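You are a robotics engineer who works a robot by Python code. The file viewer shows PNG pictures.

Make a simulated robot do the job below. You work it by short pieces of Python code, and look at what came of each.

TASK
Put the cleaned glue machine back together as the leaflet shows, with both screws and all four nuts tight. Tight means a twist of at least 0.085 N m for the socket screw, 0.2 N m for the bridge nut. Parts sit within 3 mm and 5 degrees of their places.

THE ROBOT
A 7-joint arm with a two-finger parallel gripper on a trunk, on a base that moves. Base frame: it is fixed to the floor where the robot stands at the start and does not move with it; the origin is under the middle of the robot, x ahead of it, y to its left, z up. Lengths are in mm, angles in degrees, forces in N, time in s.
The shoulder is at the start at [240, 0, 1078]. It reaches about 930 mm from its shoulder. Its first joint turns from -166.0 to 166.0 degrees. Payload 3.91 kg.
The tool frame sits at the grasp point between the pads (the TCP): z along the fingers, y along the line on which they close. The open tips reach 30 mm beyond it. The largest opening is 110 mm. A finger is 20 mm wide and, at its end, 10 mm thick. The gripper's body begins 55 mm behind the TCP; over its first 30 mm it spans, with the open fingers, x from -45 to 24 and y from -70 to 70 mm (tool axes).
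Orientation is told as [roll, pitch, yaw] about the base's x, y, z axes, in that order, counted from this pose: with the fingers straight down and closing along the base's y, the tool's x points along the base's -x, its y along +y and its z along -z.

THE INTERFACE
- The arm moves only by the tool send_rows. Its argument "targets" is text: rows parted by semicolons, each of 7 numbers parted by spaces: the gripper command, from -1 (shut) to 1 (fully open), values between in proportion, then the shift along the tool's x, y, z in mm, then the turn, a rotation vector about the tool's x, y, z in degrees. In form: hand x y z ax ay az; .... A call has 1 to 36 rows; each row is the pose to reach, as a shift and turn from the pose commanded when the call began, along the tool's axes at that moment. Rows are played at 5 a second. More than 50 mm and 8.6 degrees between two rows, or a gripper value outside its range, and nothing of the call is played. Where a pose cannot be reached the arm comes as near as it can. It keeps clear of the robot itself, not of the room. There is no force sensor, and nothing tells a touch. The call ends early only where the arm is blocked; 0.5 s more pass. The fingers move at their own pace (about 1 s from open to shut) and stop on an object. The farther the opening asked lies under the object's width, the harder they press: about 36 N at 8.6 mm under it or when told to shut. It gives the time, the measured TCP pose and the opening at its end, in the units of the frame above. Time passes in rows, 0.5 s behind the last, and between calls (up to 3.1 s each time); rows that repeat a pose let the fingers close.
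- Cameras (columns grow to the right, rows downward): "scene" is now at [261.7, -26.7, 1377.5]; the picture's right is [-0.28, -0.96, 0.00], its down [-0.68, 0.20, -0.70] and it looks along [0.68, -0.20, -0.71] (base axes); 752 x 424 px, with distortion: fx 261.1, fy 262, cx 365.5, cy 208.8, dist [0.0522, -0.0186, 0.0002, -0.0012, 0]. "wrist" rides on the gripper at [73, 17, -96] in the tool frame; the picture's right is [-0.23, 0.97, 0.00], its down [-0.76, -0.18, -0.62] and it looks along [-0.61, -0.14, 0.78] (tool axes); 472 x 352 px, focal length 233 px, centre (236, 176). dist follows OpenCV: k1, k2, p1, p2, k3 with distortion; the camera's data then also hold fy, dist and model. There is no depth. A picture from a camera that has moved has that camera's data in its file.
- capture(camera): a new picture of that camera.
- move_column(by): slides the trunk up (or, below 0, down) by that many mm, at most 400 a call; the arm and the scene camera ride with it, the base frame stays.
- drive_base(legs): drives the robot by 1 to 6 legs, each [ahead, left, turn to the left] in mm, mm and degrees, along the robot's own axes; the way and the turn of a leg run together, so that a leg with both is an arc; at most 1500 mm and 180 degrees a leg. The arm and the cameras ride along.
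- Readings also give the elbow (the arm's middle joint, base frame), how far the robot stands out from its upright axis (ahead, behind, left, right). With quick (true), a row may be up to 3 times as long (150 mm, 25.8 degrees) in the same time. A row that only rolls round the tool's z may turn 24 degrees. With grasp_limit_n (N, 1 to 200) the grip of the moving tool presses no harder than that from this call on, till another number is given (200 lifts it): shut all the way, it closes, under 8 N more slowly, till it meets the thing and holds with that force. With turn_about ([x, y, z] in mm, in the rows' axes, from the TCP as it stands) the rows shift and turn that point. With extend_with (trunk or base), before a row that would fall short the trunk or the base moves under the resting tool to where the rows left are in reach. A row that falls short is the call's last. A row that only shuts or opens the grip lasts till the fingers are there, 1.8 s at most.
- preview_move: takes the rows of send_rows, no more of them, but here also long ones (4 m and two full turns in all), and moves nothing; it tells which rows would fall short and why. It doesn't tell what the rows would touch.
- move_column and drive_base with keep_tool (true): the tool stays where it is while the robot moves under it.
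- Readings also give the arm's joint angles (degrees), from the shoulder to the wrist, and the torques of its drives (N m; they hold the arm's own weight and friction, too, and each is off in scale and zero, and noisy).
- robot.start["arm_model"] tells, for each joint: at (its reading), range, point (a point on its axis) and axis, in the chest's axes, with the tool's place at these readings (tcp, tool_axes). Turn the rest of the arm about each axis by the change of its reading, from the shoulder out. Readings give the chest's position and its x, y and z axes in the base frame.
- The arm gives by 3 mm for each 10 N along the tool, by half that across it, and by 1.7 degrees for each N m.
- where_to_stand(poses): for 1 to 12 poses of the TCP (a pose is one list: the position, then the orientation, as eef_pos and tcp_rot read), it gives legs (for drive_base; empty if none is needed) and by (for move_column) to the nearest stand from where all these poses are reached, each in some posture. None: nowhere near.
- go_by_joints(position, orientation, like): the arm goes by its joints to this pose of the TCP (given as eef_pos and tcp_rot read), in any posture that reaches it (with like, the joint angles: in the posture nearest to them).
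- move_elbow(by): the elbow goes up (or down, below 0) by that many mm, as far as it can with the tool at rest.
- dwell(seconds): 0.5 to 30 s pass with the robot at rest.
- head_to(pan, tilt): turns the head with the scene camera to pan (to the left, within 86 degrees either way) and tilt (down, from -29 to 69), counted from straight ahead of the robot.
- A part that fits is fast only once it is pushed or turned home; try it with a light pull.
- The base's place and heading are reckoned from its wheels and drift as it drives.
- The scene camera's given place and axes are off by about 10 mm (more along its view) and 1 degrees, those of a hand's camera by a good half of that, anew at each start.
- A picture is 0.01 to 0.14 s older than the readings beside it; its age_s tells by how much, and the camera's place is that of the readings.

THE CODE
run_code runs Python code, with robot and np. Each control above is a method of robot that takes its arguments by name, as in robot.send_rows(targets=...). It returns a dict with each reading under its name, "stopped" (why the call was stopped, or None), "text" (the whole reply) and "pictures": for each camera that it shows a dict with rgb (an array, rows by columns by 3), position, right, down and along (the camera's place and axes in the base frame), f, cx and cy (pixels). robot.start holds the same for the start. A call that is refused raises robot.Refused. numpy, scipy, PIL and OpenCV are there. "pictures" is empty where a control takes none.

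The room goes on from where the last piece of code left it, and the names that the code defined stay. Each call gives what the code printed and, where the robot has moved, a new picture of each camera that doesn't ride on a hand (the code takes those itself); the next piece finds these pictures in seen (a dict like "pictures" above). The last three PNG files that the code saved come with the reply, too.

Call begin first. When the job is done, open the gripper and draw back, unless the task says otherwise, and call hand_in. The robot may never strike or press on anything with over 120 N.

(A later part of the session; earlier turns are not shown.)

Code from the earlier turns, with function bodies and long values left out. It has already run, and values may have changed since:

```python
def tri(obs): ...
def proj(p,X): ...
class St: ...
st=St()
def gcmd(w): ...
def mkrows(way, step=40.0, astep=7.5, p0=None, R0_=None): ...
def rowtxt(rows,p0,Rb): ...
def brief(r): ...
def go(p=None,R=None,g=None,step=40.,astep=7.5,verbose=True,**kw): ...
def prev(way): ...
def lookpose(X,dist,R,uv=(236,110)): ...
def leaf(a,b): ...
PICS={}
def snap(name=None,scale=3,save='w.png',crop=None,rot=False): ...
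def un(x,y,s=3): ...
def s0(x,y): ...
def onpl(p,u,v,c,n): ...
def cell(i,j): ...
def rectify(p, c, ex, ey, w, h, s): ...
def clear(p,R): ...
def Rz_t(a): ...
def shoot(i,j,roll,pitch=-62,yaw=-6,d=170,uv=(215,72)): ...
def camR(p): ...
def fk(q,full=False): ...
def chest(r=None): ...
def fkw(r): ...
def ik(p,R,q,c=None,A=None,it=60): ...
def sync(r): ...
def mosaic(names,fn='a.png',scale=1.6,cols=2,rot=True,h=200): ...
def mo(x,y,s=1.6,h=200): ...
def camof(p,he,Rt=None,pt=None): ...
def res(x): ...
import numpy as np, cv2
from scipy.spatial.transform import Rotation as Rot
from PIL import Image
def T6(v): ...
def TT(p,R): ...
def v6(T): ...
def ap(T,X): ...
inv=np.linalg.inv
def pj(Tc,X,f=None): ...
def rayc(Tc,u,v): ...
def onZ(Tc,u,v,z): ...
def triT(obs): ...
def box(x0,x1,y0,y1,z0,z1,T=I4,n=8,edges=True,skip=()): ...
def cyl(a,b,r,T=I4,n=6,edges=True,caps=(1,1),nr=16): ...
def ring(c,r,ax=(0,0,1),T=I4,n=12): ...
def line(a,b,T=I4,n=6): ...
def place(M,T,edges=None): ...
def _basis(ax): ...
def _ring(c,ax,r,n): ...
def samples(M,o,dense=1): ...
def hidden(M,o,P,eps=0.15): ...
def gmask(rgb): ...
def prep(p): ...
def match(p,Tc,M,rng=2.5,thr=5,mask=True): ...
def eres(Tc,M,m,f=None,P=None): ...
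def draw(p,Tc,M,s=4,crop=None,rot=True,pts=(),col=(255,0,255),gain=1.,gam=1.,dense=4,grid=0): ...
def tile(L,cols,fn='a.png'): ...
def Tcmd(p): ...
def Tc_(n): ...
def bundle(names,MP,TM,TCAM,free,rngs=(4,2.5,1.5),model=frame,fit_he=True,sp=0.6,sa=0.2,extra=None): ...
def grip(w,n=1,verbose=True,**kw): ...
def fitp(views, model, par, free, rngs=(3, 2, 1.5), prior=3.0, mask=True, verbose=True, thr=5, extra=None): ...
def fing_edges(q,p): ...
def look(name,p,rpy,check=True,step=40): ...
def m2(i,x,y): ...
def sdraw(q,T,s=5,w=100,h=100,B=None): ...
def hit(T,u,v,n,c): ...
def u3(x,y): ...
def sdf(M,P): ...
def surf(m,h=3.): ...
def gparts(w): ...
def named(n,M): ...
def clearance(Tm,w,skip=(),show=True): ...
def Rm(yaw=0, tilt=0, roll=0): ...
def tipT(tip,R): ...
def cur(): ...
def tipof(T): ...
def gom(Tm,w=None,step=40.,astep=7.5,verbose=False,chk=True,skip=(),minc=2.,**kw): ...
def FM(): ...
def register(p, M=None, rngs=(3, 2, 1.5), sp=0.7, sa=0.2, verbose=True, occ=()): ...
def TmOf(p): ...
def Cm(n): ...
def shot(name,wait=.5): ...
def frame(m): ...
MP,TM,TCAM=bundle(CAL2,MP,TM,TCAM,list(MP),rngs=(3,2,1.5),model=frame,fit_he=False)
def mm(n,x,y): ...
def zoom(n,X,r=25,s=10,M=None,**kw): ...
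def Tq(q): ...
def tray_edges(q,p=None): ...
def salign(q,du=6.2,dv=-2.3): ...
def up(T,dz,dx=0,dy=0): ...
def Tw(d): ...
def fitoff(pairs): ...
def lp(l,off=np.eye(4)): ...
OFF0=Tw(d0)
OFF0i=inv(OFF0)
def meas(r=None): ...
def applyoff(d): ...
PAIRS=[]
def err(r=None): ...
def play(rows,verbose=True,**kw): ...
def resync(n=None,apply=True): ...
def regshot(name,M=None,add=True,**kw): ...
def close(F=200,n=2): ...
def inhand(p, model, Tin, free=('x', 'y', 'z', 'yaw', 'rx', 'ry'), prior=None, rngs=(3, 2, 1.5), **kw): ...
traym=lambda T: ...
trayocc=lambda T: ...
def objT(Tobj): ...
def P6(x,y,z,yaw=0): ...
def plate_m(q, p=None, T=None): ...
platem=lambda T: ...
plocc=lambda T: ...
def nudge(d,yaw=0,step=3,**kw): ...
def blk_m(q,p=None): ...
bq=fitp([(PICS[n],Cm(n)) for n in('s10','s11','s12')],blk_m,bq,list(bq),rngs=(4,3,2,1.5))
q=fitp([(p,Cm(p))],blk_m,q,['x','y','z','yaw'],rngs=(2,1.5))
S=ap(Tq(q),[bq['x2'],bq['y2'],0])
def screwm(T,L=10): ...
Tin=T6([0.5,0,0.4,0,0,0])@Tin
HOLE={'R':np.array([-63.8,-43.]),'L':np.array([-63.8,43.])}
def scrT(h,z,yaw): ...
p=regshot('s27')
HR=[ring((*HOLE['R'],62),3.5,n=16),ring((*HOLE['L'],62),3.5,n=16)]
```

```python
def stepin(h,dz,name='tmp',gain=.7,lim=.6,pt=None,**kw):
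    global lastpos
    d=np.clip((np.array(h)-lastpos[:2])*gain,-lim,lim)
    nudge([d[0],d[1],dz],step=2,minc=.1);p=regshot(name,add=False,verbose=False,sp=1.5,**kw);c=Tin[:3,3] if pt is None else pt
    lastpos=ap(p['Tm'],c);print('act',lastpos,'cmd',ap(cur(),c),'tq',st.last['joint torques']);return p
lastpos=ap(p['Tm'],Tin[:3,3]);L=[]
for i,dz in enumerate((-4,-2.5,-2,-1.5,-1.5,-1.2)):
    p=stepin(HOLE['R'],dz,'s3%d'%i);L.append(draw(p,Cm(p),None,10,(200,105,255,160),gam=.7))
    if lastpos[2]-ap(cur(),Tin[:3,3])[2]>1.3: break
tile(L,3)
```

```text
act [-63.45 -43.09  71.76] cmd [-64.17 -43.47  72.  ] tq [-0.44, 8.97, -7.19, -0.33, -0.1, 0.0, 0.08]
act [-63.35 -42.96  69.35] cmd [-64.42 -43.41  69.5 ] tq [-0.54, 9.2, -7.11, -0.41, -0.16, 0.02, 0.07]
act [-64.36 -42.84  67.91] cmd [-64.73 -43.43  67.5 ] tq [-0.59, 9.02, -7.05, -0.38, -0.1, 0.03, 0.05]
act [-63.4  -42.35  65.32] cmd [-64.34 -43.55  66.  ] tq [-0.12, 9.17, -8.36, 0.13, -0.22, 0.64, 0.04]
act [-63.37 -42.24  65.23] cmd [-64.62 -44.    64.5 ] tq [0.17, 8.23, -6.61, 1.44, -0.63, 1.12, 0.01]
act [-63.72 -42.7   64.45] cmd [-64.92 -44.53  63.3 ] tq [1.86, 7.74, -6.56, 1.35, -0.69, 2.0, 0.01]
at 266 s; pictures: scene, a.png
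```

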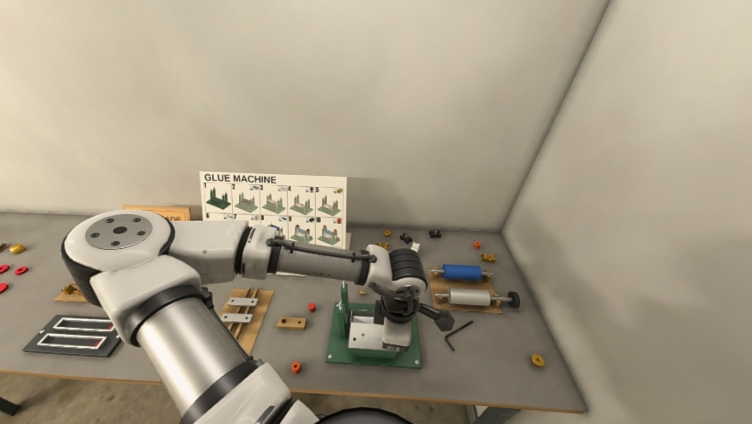

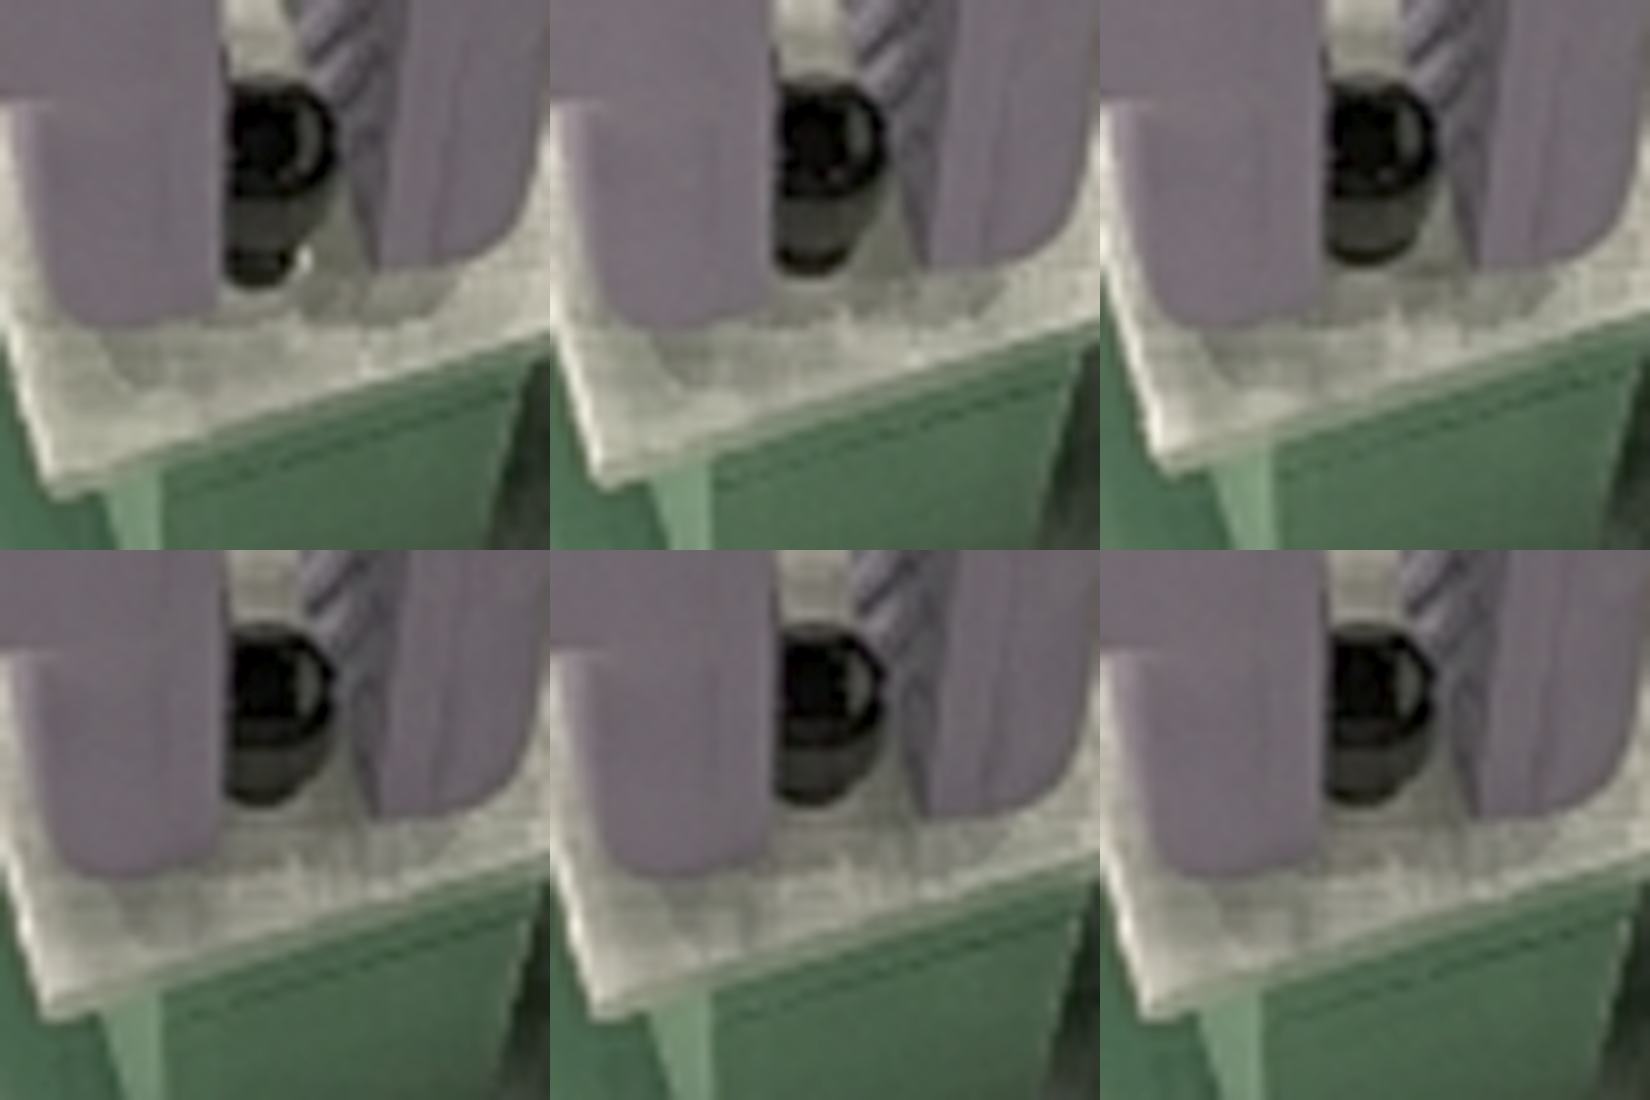

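```python
Tin[:3,3]=[0.1,0,30.5]
d=np.r_[TM[:3,:3]@[0.6,0.55,0.1],TM[:3,:3]@[0,.15,.05]];T=TT(st.p+d[:3],Rot.from_rotvec(np.radians(d[3:])).as_matrix()@st.R);st.p,st.R=T[:3,3].copy(),T[:3,:3].copy();PAIRS.clear()
HOLE['R']=np.array([-63.6,-43.])
def yawof(T): 
    x=-T[:3,0];return np.degrees(np.arctan2(x[1],x[0]))
def turn(h,z0,z1,y0,y1,da=8,c=None,**kw):
    n=max(1,int(np.ceil(abs(y1-y0)/da)));rows=[];c=Tin[:3,3] if c is None else c
    for i in range(1,n+1):
        R=Rm(y0+(y1-y0)*i/n);T=TM@TT(np.r_[h,z0+(z1-z0)*i/n]-R@c,R);rows.append((T[:3,3],T[:3,:3],st.g))
    return play(rows,False,**kw)
def status(name='tmp',c=None,**kw):
    p=regshot(name,add=False,verbose=False,sp=1.5,sa=.4,**kw);c=Tin[:3,3] if c is None else c
    print('yaw %.1f (%.2f)'%(yawof(cur()),(yawof(p['Tm'])-yawof(cur())+180)%360-180),'act',ap(p['Tm'],c),'cmd',ap(cur(),c),'tq',st.last['joint torques'],'J7',st.last['joint angles'][6],'w',st.last['opening']);return p
turn(HOLE['R'],63.7,63.7,85,84);p=status();L=[draw(p,Cm(p),None,10,(200,105,255,160),gam=.6)]
z=63.7
for y0 in (84,24,-36,-96,-156):
    turn(HOLE['R'],z,z-.12,y0,y0-60);z-=.12;p=status();L.append(draw(p,Cm(p),None,10,(200,105,255,160),gam=.6))
tile(L,3)
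```

```text
yaw 84.0 (0.09) act [-63.08 -41.66  65.11] cmd [-63.6 -43.   63.7] tq [0.75, 7.45, -6.22, 0.16, -0.42, 1.26, 0.11] J7 -167.1 w 8.3
yaw 24.0 (-0.03) act [-62.92 -42.32  65.12] cmd [-63.6  -43.    63.58] tq [0.8, 7.7, -6.26, 0.49, -0.7, 1.17, 0.06] J7 -107.5 w 8.3
yaw -36.0 (0.03) act [-62.64 -43.58  64.81] cmd [-63.6  -43.    63.46] tq [0.2, 8.38, -5.31, 1.03, -0.49, 0.16, 0.03] J7 -47.2 w 8.4
yaw -96.0 (-0.51) act [-63.94 -43.66  64.8 ] cmd [-63.6  -43.    63.34] tq [0.03, 8.2, -5.81, 0.24, -0.05, 0.29, -0.02] J7 13.1 w 8.4
yaw -156.0 (-0.03) act [-64.69 -43.27  64.52] cmd [-63.6  -43.    63.22] tq [-0.27, 8.79, -6.77, -0.08, -0.18, 0.4, 0.03] J7 72.6 w 8.4
yaw 144.0 (-0.04) act [-64.27 -42.85  64.67] cmd [-63.6 -43.   63.1] tq [0.72, 8.28, -6.61, 0.39, -0.14, 1.21, 0.03] J7 133.0 w 8.4
at 279 s; pictures: scene, a.png
```

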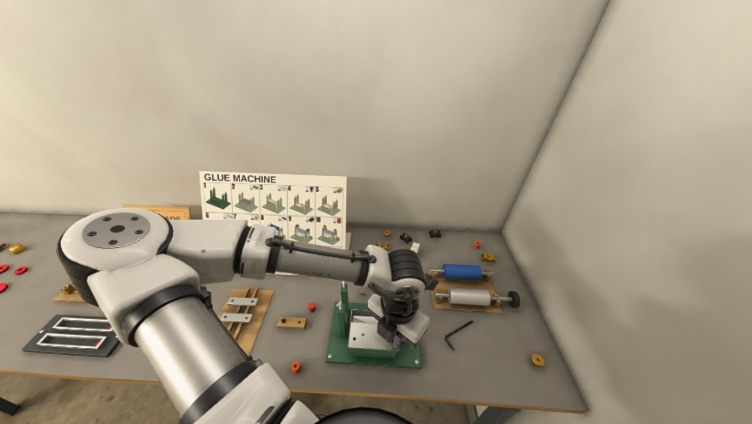

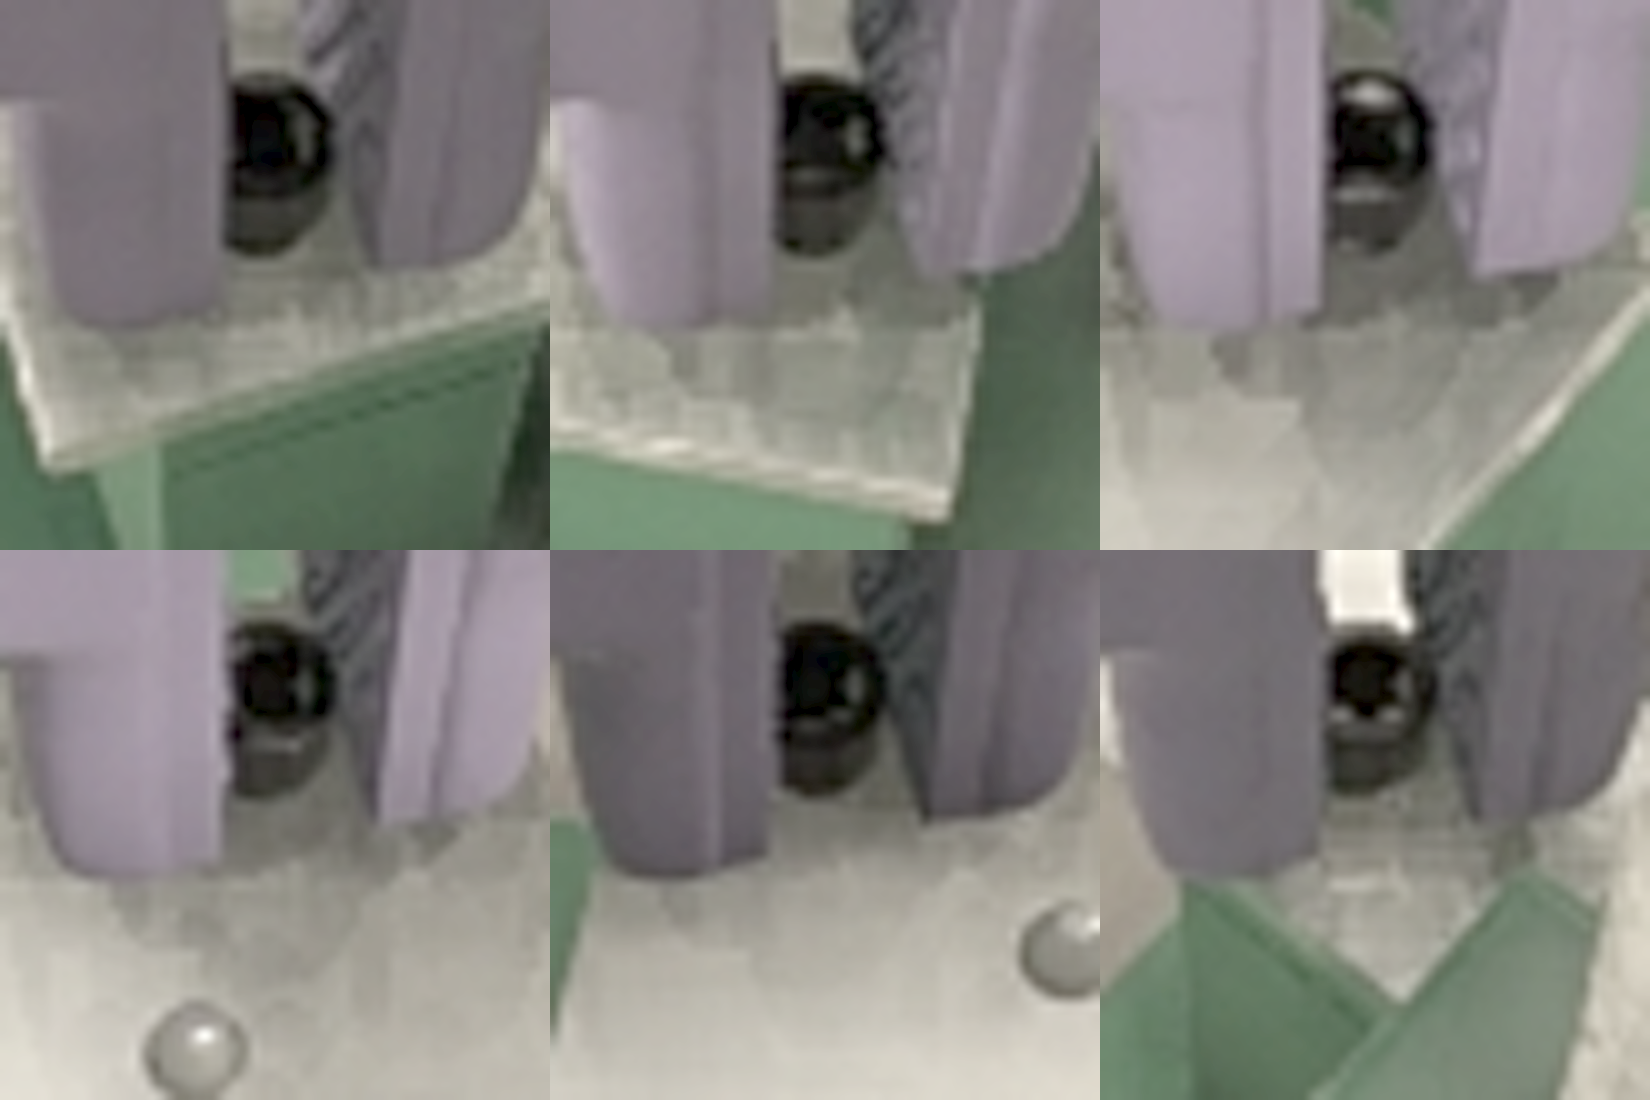

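```python
Tin[:3,3]=[0.95,0,30.5];HOLE['R']=np.array([-63.65,-42.95])
turn(HOLE['R'],z,z-.1,-216,-240);p=status()
turn(HOLE['R'],66.3,66.3,-240,-240);p=status()
turn(HOLE['R'],64.3,64.3,-240,-240);p=status()
```

```text
yaw 120.0 (-0.36) act [-63.74 -42.68  63.95] cmd [-63.65 -42.95  63.  ] tq [-0.75, 8.38, -6.46, -0.12, -0.26, 0.25, 0.05] J7 157.0 w 8.4
WARN tip [-64.12 -42.13  66.8 ] err [-0.71 -0.25 -3.11  0.16 -0.25 -0.2 ] open 8.4 J [-56.1, 104.9, 100.6, 145.5, -89.7, -72.0, 156.8]
yaw 120.0 (-0.14) act [-63.64 -42.65  64.27] cmd [-63.65 -42.95  66.3 ] tq [0.28, 9.16, -8.95, 0.11, -0.3, 0.89, 0.02] J7 156.7 w 8.4
yaw 120.0 (-0.18) act [-63.63 -42.66  64.15] cmd [-63.65 -42.95  64.3 ] tq [-0.03, 8.31, -7.88, 0.35, -0.44, 1.1, 0.09] J7 156.7 w 8.4
at 283 s; pictures: scene
```

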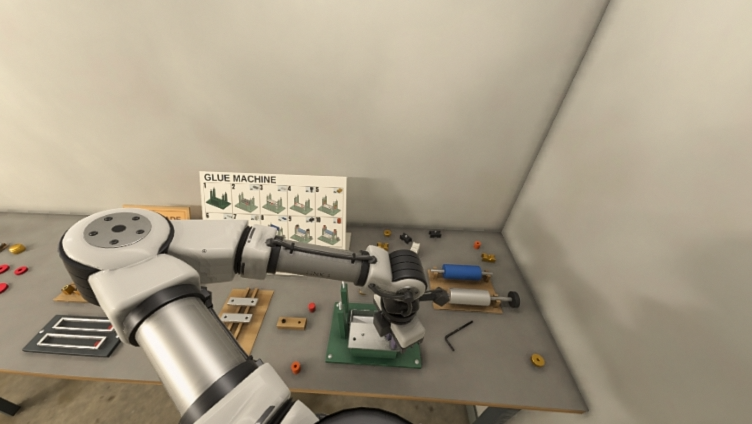

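```python
TIPC=np.array([0,0,30.])
def spin(y1,z=None,h=None):
    # free-air roll about the tool axis to machine yaw y1 (unwrapped by st.yaw)
    T=cur();t=tipof(T);h=t[:2] if h is None else h;z=t[2] if z is None else z
    turn(h,t[2],z,st.yaw,y1,da=8.4,c=TIPC);st.yaw=y1
def regrip(h,ztip,wopen=16,lift=6,y=82,F=200):
    grip(wopen,2,False);t=tipof(cur())
    turn(h,t[2]+lift,t[2]+lift,st.yaw,st.yaw,c=TIPC);spin(y,h=h)
    turn(h,ztip+1,ztip+1,y,y,c=TIPC);turn(h,ztip,ztip,y,y,c=TIPC)
    p=status(c=TIPC);return p
st.yaw=-240
p=regrip(HOLE['R'],63.6)
tile([draw(p,Cm(p),M_,10,(195,100,265,165),gam=.6,dense=1) for M_ in(None,screwm(P6(*HOLE['R'],64.1))[:1])],2)
```

```text
yaw 82.0 (-0.07) act [-63.04 -43.04  63.53] cmd [-63.65 -42.95  63.6 ] tq [-0.43, 9.45, -7.35, 0.05, -0.15, -0.01, 0.02] J7 -164.8 w 16.3
at 294 s; pictures: scene, a.png
```

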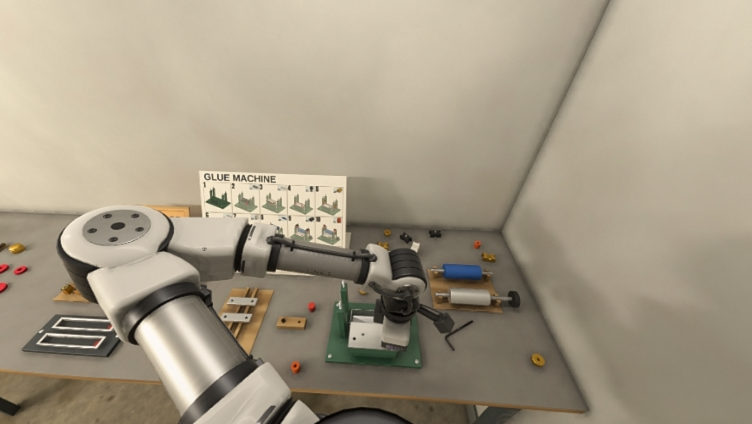

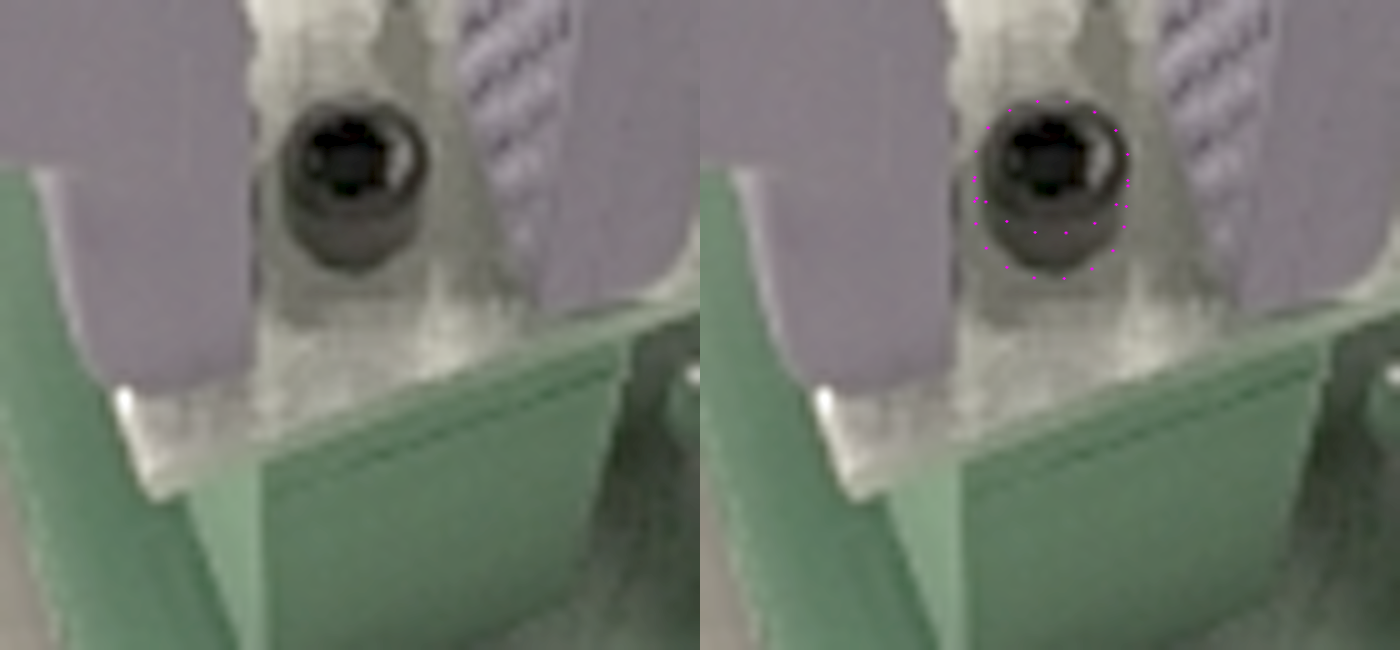

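```python
def tq7(n=4):
    v=[robot.dwell(seconds=.5)['joint torques'][6] for i in range(n)];return float(np.mean(v))
def drive(h,y1,chunk=40,stop=.25,pitch=1.,pics=None,da=8):
    z=tipof(cur())[2];out=[]
    while st.yaw>y1+.1:
        y=max(y1,st.yaw-chunk);dz=(st.yaw-y)/360*pitch
        r=turn(h,z,z-dz,st.yaw,y,da=da,c=TIPC);z-=dz;st.yaw=y;t=r['joint torques'][6]
        if t>stop*.6: t=(t+2*tq7(2))/3
        out.append((round(y),round(t,2),r['opening']))
        if pics is not None: pics.append(shot('tmp',0))
        if t>stop: break
    print(out);return t
close(200,2);print('zero',tq7())
drive(HOLE['R'],-240);p=status(c=TIPC)
```

```text
closed 8.6 err [ 0.27 -0.45 -0.61 -0.15  0.17 -0.1 ]
zero 0.035
[(42, 0.04, 8.6), (2, 0.07, 8.6), (-38, 0.06, 8.5), (-78, 0.04, 8.5), (-118, 0.07, 8.5), (-158, 0.05, 8.7), (-198, 0.03, 8.7), (-238, 0.08, 8.6), (-240, 0.03, 8.6)]
yaw 120.0 (-0.17) act [-63.53 -42.95  62.86] cmd [-63.65 -42.95  62.71] tq [-0.5, 8.82, -6.93, -0.04, -0.15, -0.01, 0.02] J7 157.0 w 8.6
at 309 s; pictures: scene
```

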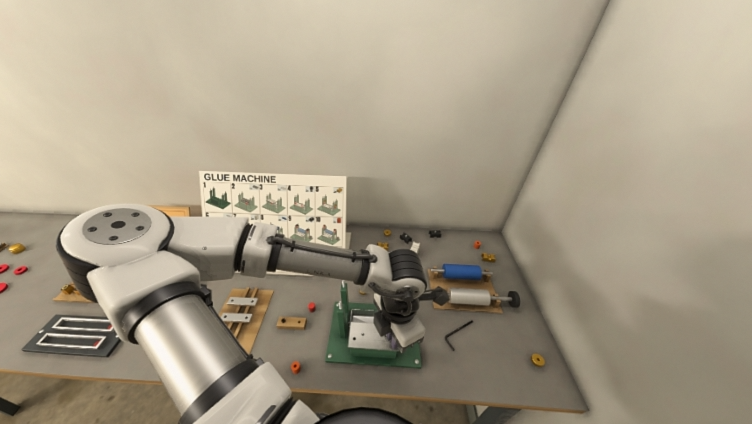

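```python
p=regrip(HOLE['R'],63.5);L=[draw(p,Cm(p),screwm(P6(*HOLE['R'],62))[:1],10,(195,100,265,165),gam=.6,dense=1)]
close(200,2)
t=drive(HOLE['R'],-240,chunk=32,stop=.2);p=status(c=TIPC)
if t<.2:
    p=regrip(HOLE['R'],63.4);L+=[draw(p,Cm(p),screwm(P6(*HOLE['R'],62))[:1],10,(195,100,265,165),gam=.6,dense=1)]
    close(200,2);t=drive(HOLE['R'],-240,chunk=24,stop=.2);p=status(c=TIPC)
tile(L,2)
```

```text
WARN tip [-63.65 -42.95  62.71] err [-0.91 -2.88  0.19 -0.18  0.13 -0.2 ] open 16.0 J [-55.7, 105.8, 101.1, 145.3, -90.3, -70.6, 157.0]
yaw 82.0 (0.04) act [-63.46 -42.77  63.51] cmd [-63.65 -42.95  63.5 ] tq [-0.66, 9.25, -7.32, -0.05, -0.11, 0.06, 0.02] J7 -165.0 w 16.4
closed 8.9 err [-0.32 -2.12  0.7   0.04  0.04 -0.1 ]
[(50, 0.04, 8.9), (18, 0.01, 8.9), (-14, 0.03, 8.9), (-46, 0.04, 8.9), (-78, 0.06, 8.9), (-110, 0.02, 8.9), (-142, -0.02, 8.9), (-174, 0.04, 8.9), (-206, 0.05, 8.9), (-238, -0.04, 8.9), (-240, -0.02, 8.9)]
yaw 120.0 (0.22) act [-63.63 -42.87  62.76] cmd [-63.65 -42.95  62.61] tq [-0.35, 9.24, -7.27, -0.12, -0.14, 0.07, 0.03] J7 156.5 w 8.9
WARN tip [-63.65 -42.95  68.61] err [-0.34  0.47 -0.71 -0.56 -0.21 -0.1 ] open 15.9 J [-56.3, 105.8, 100.6, 145.4, -90.4, -70.7, 157.4]
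yaw 82.0 (0.16) act [-64.   -42.65  63.26] cmd [-63.65 -42.95  63.4 ] tq [-0.58, 9.34, -7.33, -0.24, -0.14, 0.04, 0.07] J7 -165.2 w 15.9
closed 8.5 err [-0.24 -0.27 -1.01 -0.08 -0.04  0.1 ]
[(58, 0.0, 8.5), (34, -0.01, 8.5), (10, 0.05, 8.5), (-14, 0.07, 8.5), (-38, 0.03, 8.5), (-62, 0.03, 8.5), (-86, 0.05, 8.5), (-110, 0.08, 8.5), (-134, 0.03, 8.5), (-158, 0.09, 8.5), (-182, 0.08, 8.5), (-206, 0.02, 8.5), (-230, 0.03, 8.5), (-240, 0.04, 8.5)]
yaw 120.0 (0.07) act [-63.61 -42.79  62.59] cmd [-63.65 -42.95  62.51] tq [-0.27, 8.83, -6.65, 1.37, -0.79, -0.11, 0.04] J7 156.6 w 8.5
at 362 s; pictures: scene, a.png
```

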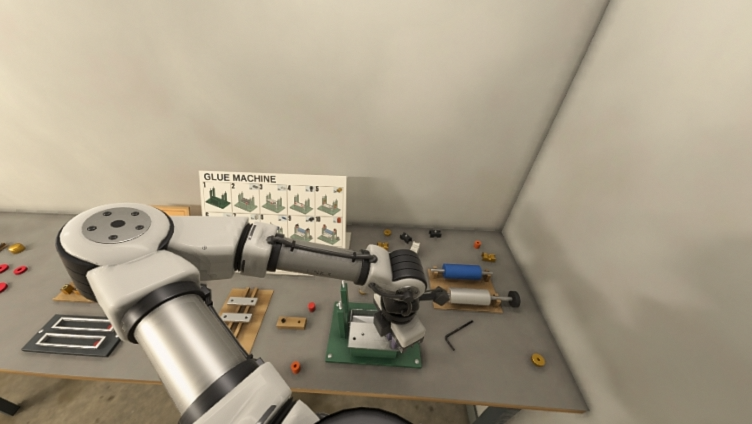

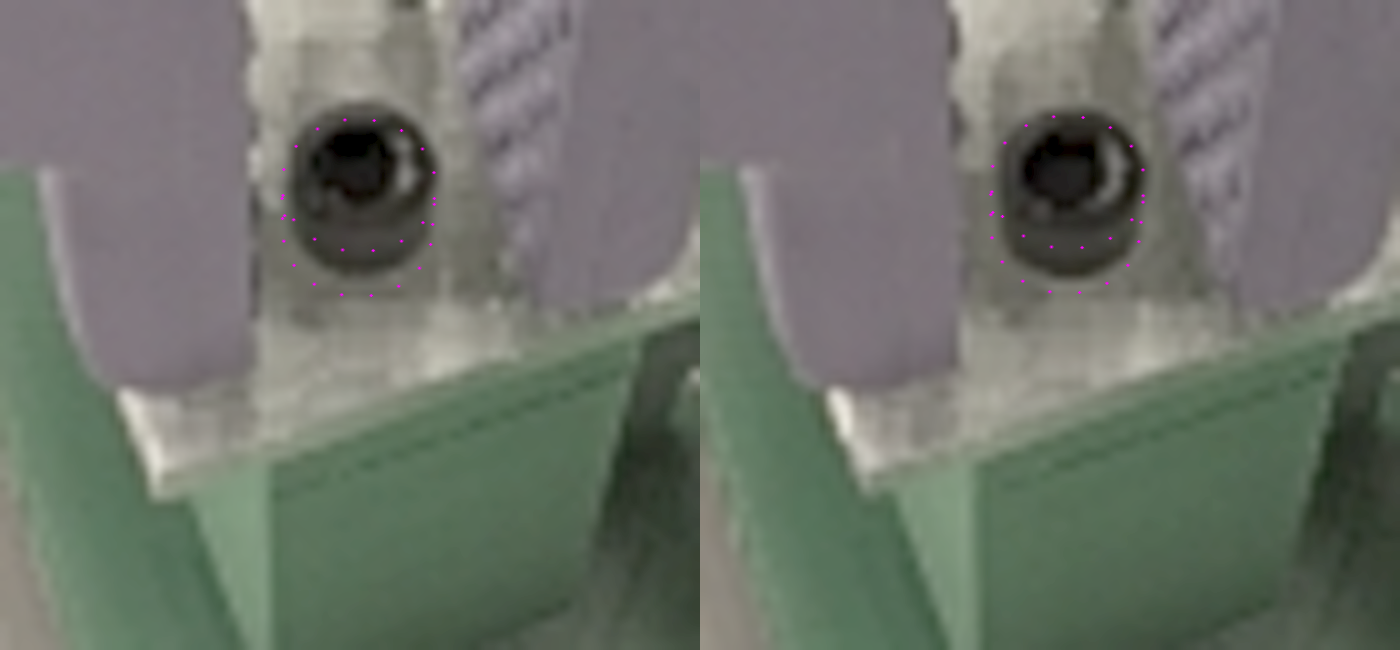

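```python
p=regrip(HOLE['R'],63.2);L=[draw(p,Cm(p),screwm(P6(*HOLE['R'],62))[:1],10,(195,100,265,165),gam=.6,dense=1)]
close(200,2);pics=[];t=drive(HOLE['R'],-240,chunk=24,stop=.2,pitch=.7,pics=pics);p=status(c=TIPC)
tile(L,2);tile([draw(q,TCAM,None,8,(210,115,250,155),gam=.5) for q in pics],5,'b.png')
```

```text
yaw 82.0 (0.07) act [-63.57 -43.12  62.6 ] cmd [-63.65 -42.95  63.2 ] tq [-0.58, 9.16, -7.22, -0.17, -0.12, 0.02, 0.01] J7 -165.2 w 16.3
closed 8.8 err [ 0.14  0.06 -1.11 -0.08 -0.04  0.  ]
[(58, -0.02, 8.8), (34, 0.05, 8.7), (10, 0.01, 8.7), (-14, 0.06, 8.7), (-38, 0.07, 8.7), (-62, 0.07, 8.3), (-86, 0.07, 8.3), (-110, 0.11, 8.3), (-134, 0.1, 8.3), (-158, 0.09, 8.5), (-182, 0.12, 9.0), (-206, 0.06, 8.3), (-230, 0.09, 8.8), (-240, 0.08, 8.9)]
yaw 120.0 (0.21) act [-63.58 -42.88  62.29] cmd [-63.65 -42.95  62.57] tq [-0.59, 9.25, -7.33, -0.26, -0.36, 0.07, 0.13] J7 156.4 w 8.9
at 391 s; pictures: scene, a.png, b.png
```

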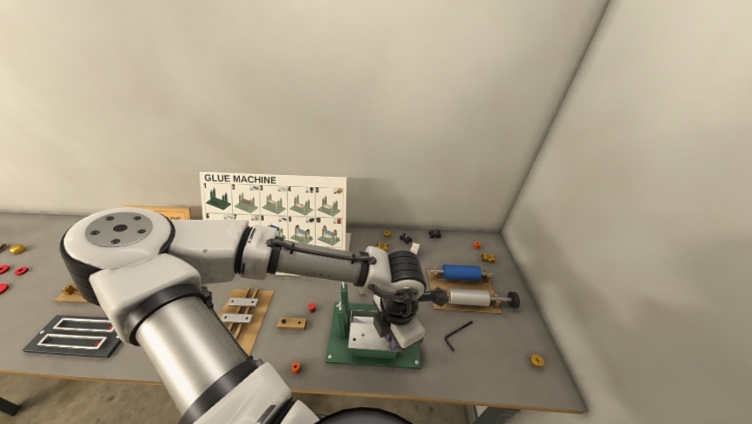

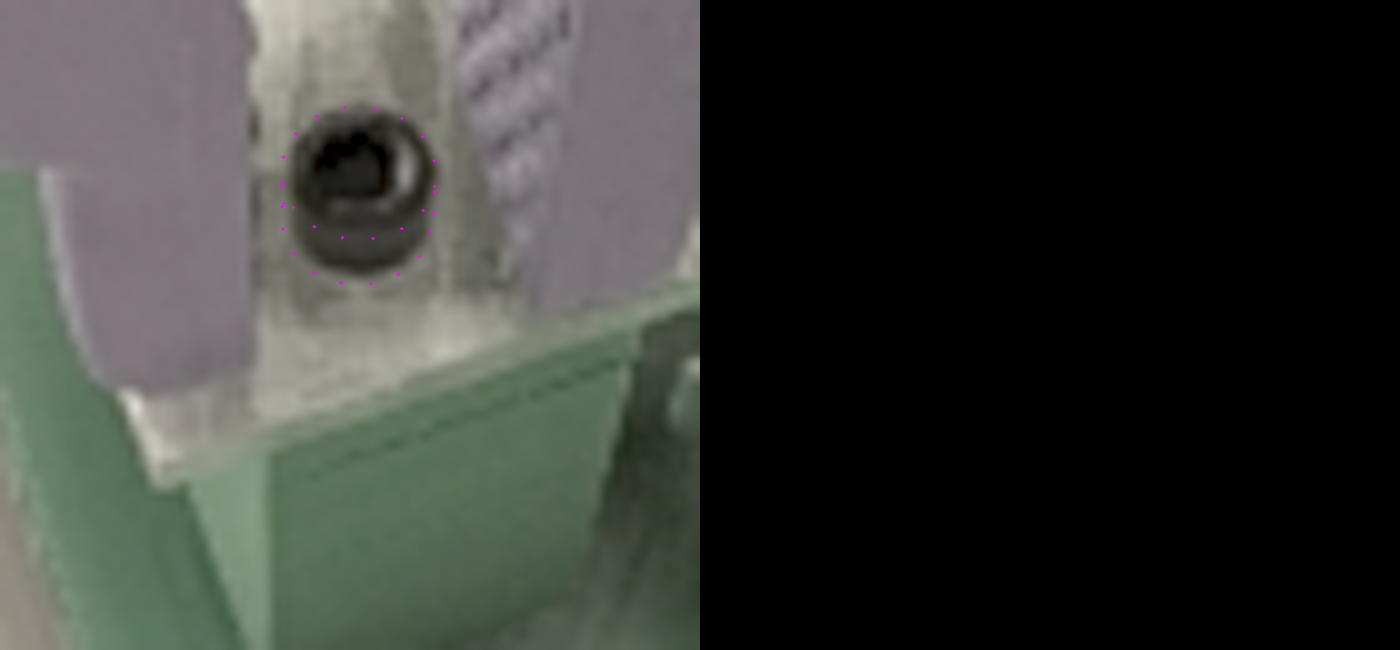

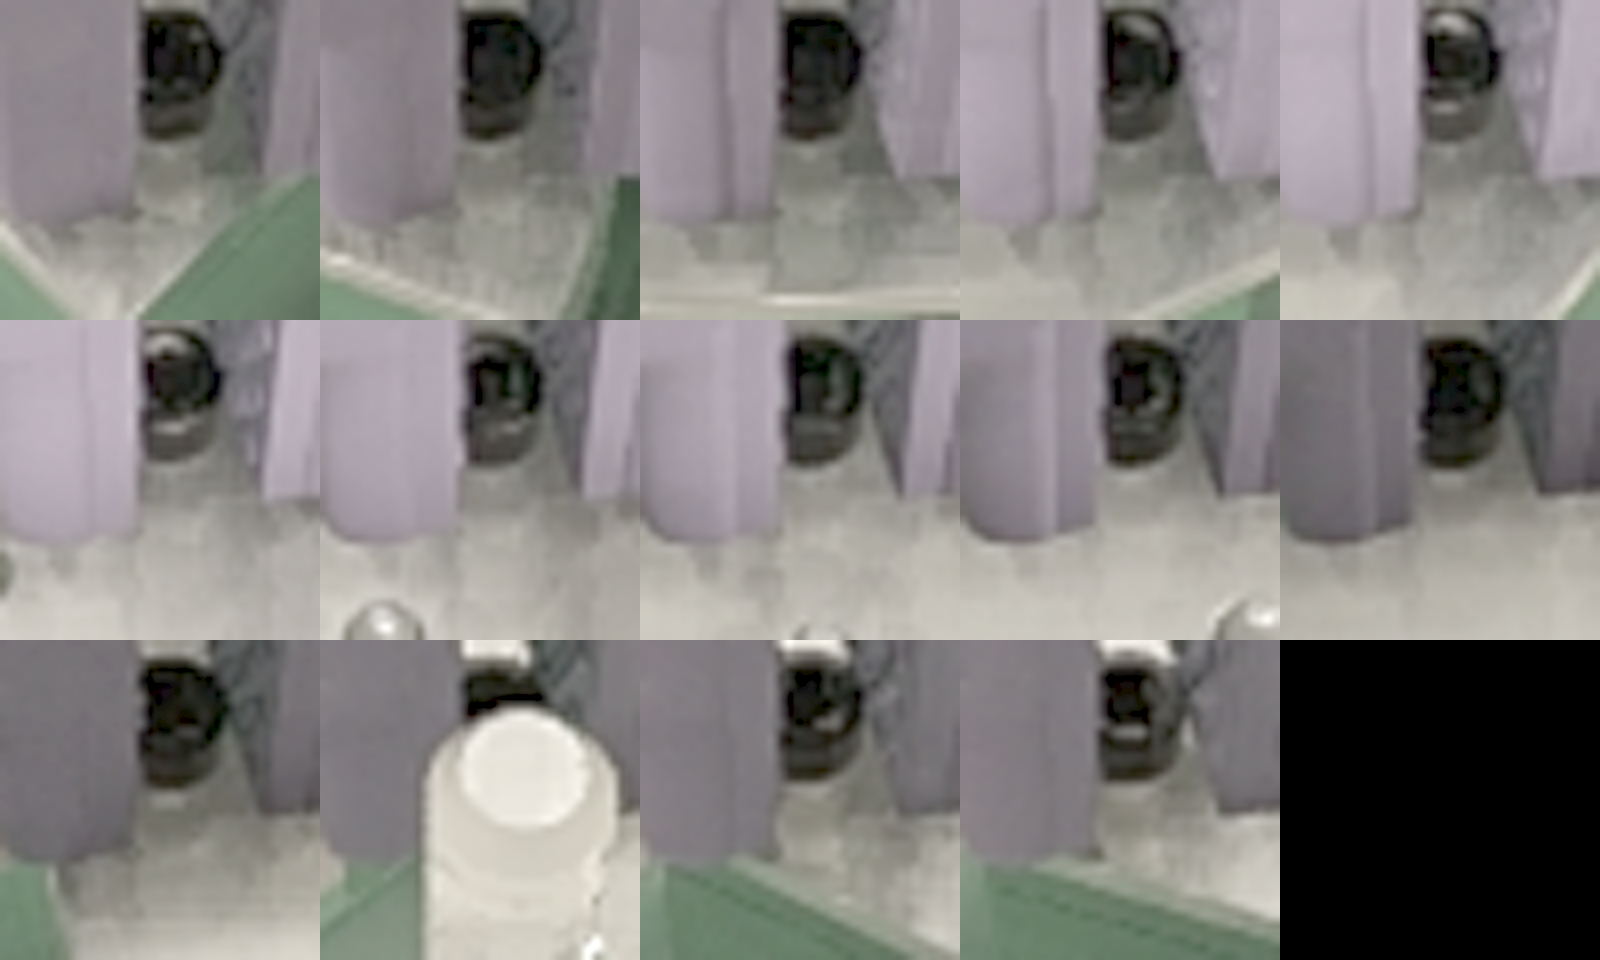

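```python
a=tq7(12)
turn(HOLE['R'],62.57,62.57,-240,-246,da=3,c=TIPC);st.yaw=-246;b=tq7(12)
grip(16,2);c=tq7(12);print(a,b,c)
turn(HOLE['R'],70,70,st.yaw,st.yaw,c=TIPC);spin(-90);print(tq7(8))
gom(up(cur(),95),step=25)
for tip in ([-85,-102,12],[-85,-105,12],[-90,-102,15],[-95,-102,15]):
    T=tipT(tip,Rm(-90));print(tip,ap(inv(T),[-63.6,-43,68]),pj(T@TCAM,[-63.6,-43,68]),clearance(T,10,show=False)[:3])
```

```text
open 15.9 err [ 0.04 -1.06 -0.6 ]
0.0675 0.06166666666666667 0.03833333333333334
0.030000000000000002
[-85, -102, 12] [ 59.   21.4 -26. ] [246.68  56.61] [(-3.9, 'body', 'frame'), (12.0, 'fL', 'frame'), (12.3, 'fR', 'frame')]
[-85, -105, 12] [ 62.   21.4 -26. ] [244.68  45.52] [(-0.9, 'body', 'frame'), (12.0, 'fL', 'frame'), (12.3, 'fR', 'frame')]
[-90, -102, 15] [ 59.   26.4 -23. ] [262.36  50.44] [(-1.9, 'body', 'frame'), (15.0, 'fL', 'frame'), (16.8, 'fR', 'frame')]
[-95, -102, 15] [ 59.   31.4 -23. ] [278.73  46.32] [(-1.0, 'body', 'frame'), (15.0, 'fL', 'frame'), (19.6, 'fR', 'frame')]
at 421 s; pictures: scene
```

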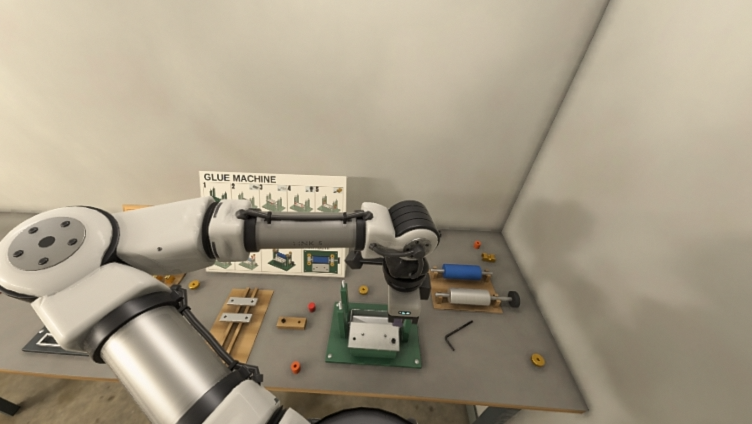

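```python
gom(tipT([-40,0,190],Rm(0)),w=110)
def reloc(poses,first=(12,8,5,3,2,1.5),M=None):
    global OFF0,OFF0i
    vis=[];rd=[]
    for i,T in enumerate(poses):
        gom(T);p=shot('rl%d'%i)
        if i==0:
            register(p,M,rngs=first,sp=6,sa=.5);print('first',p['dl'])
            D=TM@p['Tm']@inv(Tcmd(p));Tn=D@TT(st.p,st.R);st.p,st.R=Tn[:3,3].copy(),Tn[:3,:3].copy();p['cmd_p'],p['cmd_R']=st.p.copy(),st.R.copy();OFF0i=D@OFF0i
        else: register(p,M,rngs=(4,3,2,1.5),sp=2,sa=.4)
        vis.append((Tcmd(p),TM@p['Tm'],.45,.12));rd.append((TM@p['Tm'],meas(),.8,.17))
    d=fitoff(vis);applyoff(d);e=fitoff(rd);OFF0i=inv(Tw(e))@OFF0i;OFF0=inv(OFF0i);print('reading off',e)
    PAIRS[:]=[(Tw(d)@A,B,a,b) for A,B,a,b in vis]
def syncw(r):
    st.last=r;T=meas(r);st.p,st.R=T[:3,3].copy(),T[:3,:3].copy();PAIRS.clear()
r=robot.drive_base(legs=[[-230,0,0]],keep_tool=True);syncw(r);print(r['text'])
reloc([tipT([-20,0,170],Rm(0)),tipT([-20,20,170],Rm(60)),tipT([-40,-30,165],Rm(20)),tipT([-10,-20,170],Rm(-70)),tipT([-20,40,170],Rm(-30))])
tile([draw(PICS[n],Cm(n),FM(),2,dense=1) for n in('rl0','rl1','rl3','rl4')],2)
```

```text
t: 429.5
eef_pos: [756.3, -116.2, 1030.8]
tcp_rot: [0.2, 0.1, -4.6]
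opening: 109.9
joint angles: [-45.3, 104.4, 88.7, 94.9, -104.4, -90.0, -45.1]
joint torques: [-0.63, 13.55, -10.38, -1.43, -0.11, 0.0, 0.02]
elbow: [499.3, 135.9, 1228.5]
trunk travel left (down, up): [-651.0, 32.0]
robot x, y, heading: [-9.4, -87.5, -0.0]
stands out: [820.0, 340.0, 340.0, 340.0]
chest position: [128.0, -85.6, 1135.8]
chest axes: [[1.0, 0.0007, -0.0002], [-0.0007, 1.0, 0.0], [0.0002, 0.0, 1.0]]
head pan, tilt: [-3.1, 40.1]
reg n 397 med 0.16 dtip [ 4.79 -1.81 -0.45] drot [-0.03 -0.16  0.02] sd [0.11 0.14 0.12]
first [-4.7  -1.8   0.45  0.03 -0.16 -0.02]
reg n 428 med 0.17 dtip [ 0.64  0.55 -0.31] drot [ 0.25 -0.02 -0.23] sd [0.12 0.11 0.11]
reg n 458 med 0.22 dtip [0.31 0.36 0.33] drot [ 0.23 -0.35 -0.12] sd [0.14 0.14 0.12]
reg n 310 med 0.14 dtip [-0.13  0.42 -0.06] drot [-0.12  0.16  0.02] sd [0.3  0.13 0.22]
reg n 494 med 0.17 dtip [ 0.84 -0.34 -0.26] drot [-0.12  0.16 -0.19] sd [0.13 0.09 0.15]
applied [ 0.34  0.05 -0.05  0.04 -0.01 -0.11]
reading off [-0.25 -0.42 -0.54  0.01 -0.05  0.12]
at 441 s; pictures: scene, a.png
```

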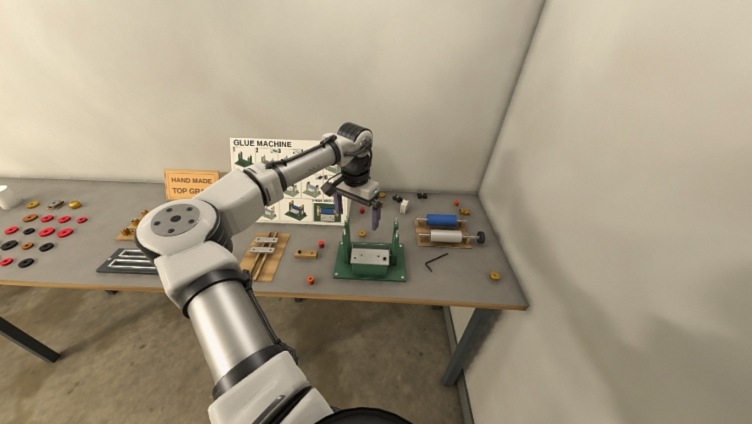

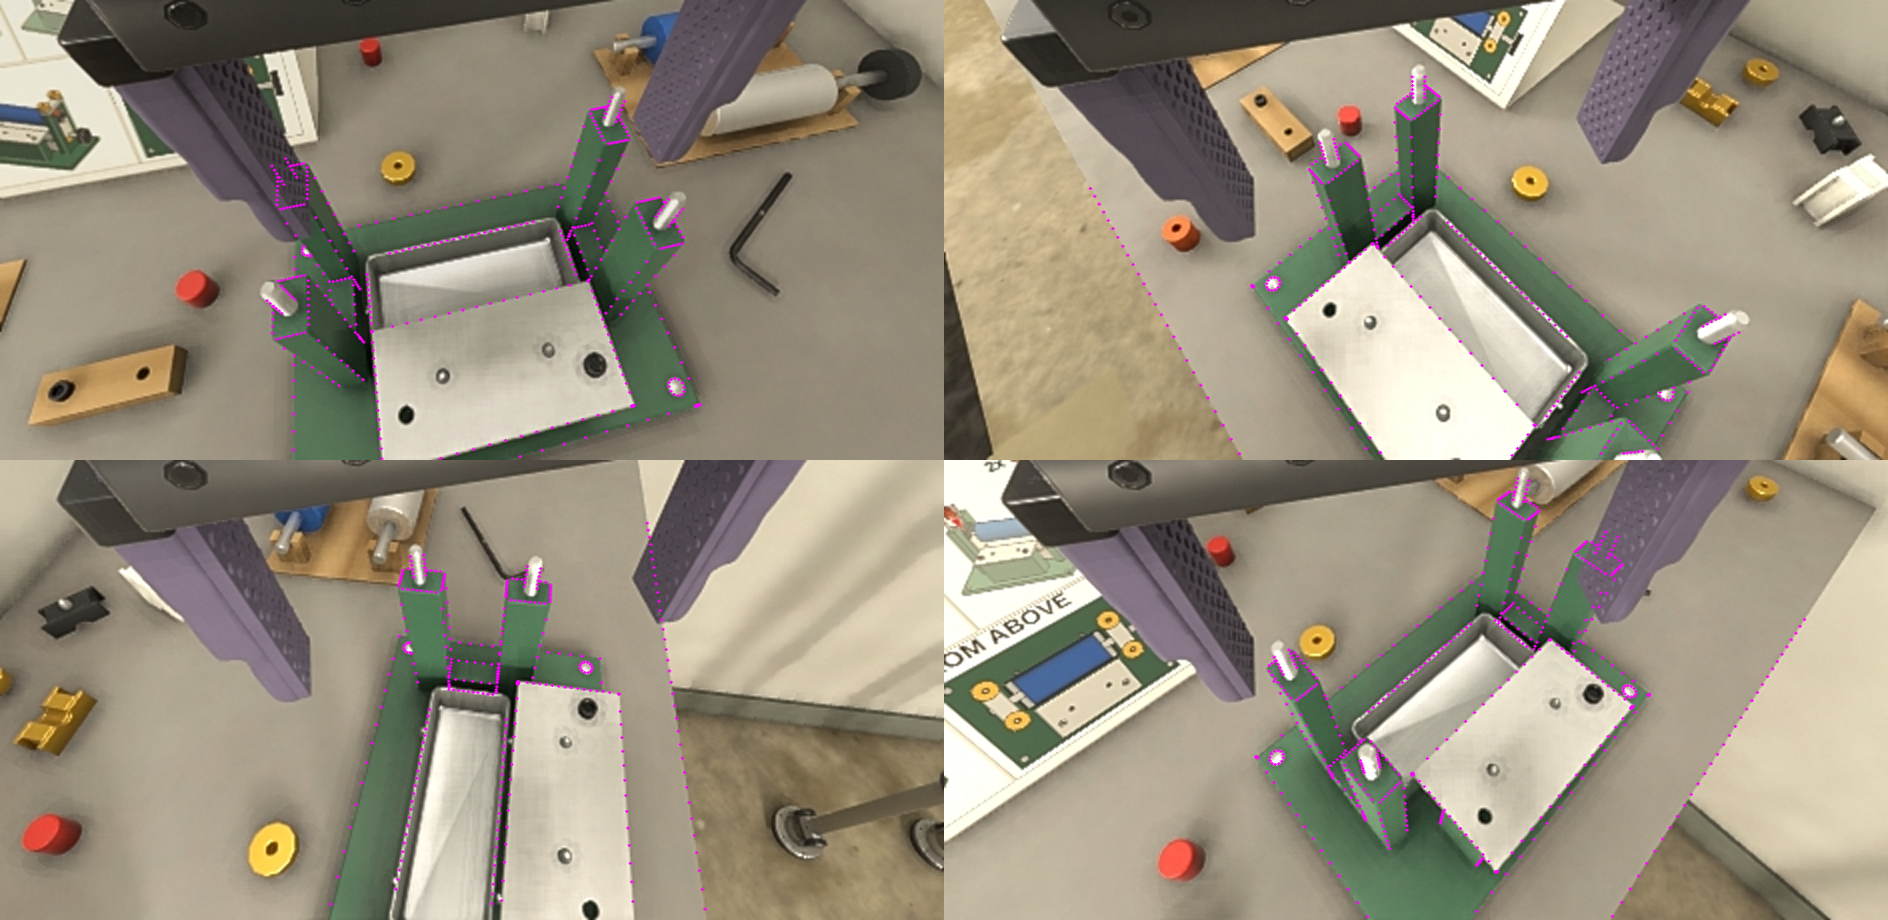

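```python
def blk1(q,p=None): return blk_m(q)[:2]+[ring((q['x2'],q['y2'],0),3.2,T=Tq(q))]
q=dict(bq,x=-4.4,y=210,z=6,yaw=.4)
S=ap(Tq(q),[bq['x1'],bq['y1'],0])
gom([tipT([-10,200,165],Rm(0)),tipT(S+[0,0,25],Rm(0))],w=24);p=shot('s40')
q=fitp([(p,Cm(p))],blk1,q,['x','y','yaw'],rngs=(3,2,1.5));S=ap(Tq(q),[bq['x1'],bq['y1'],0])
gom(tipT(S+[0,0,3],Rm(0)),step=8);p=shot('s41')
q=fitp([(p,Cm(p))],blk1,q,['x','y','z','yaw'],rngs=(3,2,1.5));S=ap(Tq(q),[bq['x1'],bq['y1'],0])
gom(tipT(S+[0,0,.7],Rm(0)),step=3);p=shot('s42')
q=fitp([(p,Cm(p))],blk1,q,['x','y','z','yaw'],rngs=(2,1.5));S=ap(Tq(q),[bq['x1'],bq['y1'],0]);print(tipof(cur())-S)
tile([draw(p,Cm(p),blk1(q),6,(150,70,310,190),dense=1)],1)
```

```text
n 102 med 0.19 x=-5.02(0.05) y=210.97(0.05) yaw=0.11(0.14)
n 94 med 0.15 x=-5.97(0.12) y=210.80(0.08) z=6.35(0.21) yaw=-0.01(0.15)
n 91 med 0.13 x=-5.71(0.12) y=210.48(0.08) z=6.16(0.20) yaw=-0.21(0.14)
[-0.33  0.32  0.89]
at 447 s; pictures: scene, a.png
```

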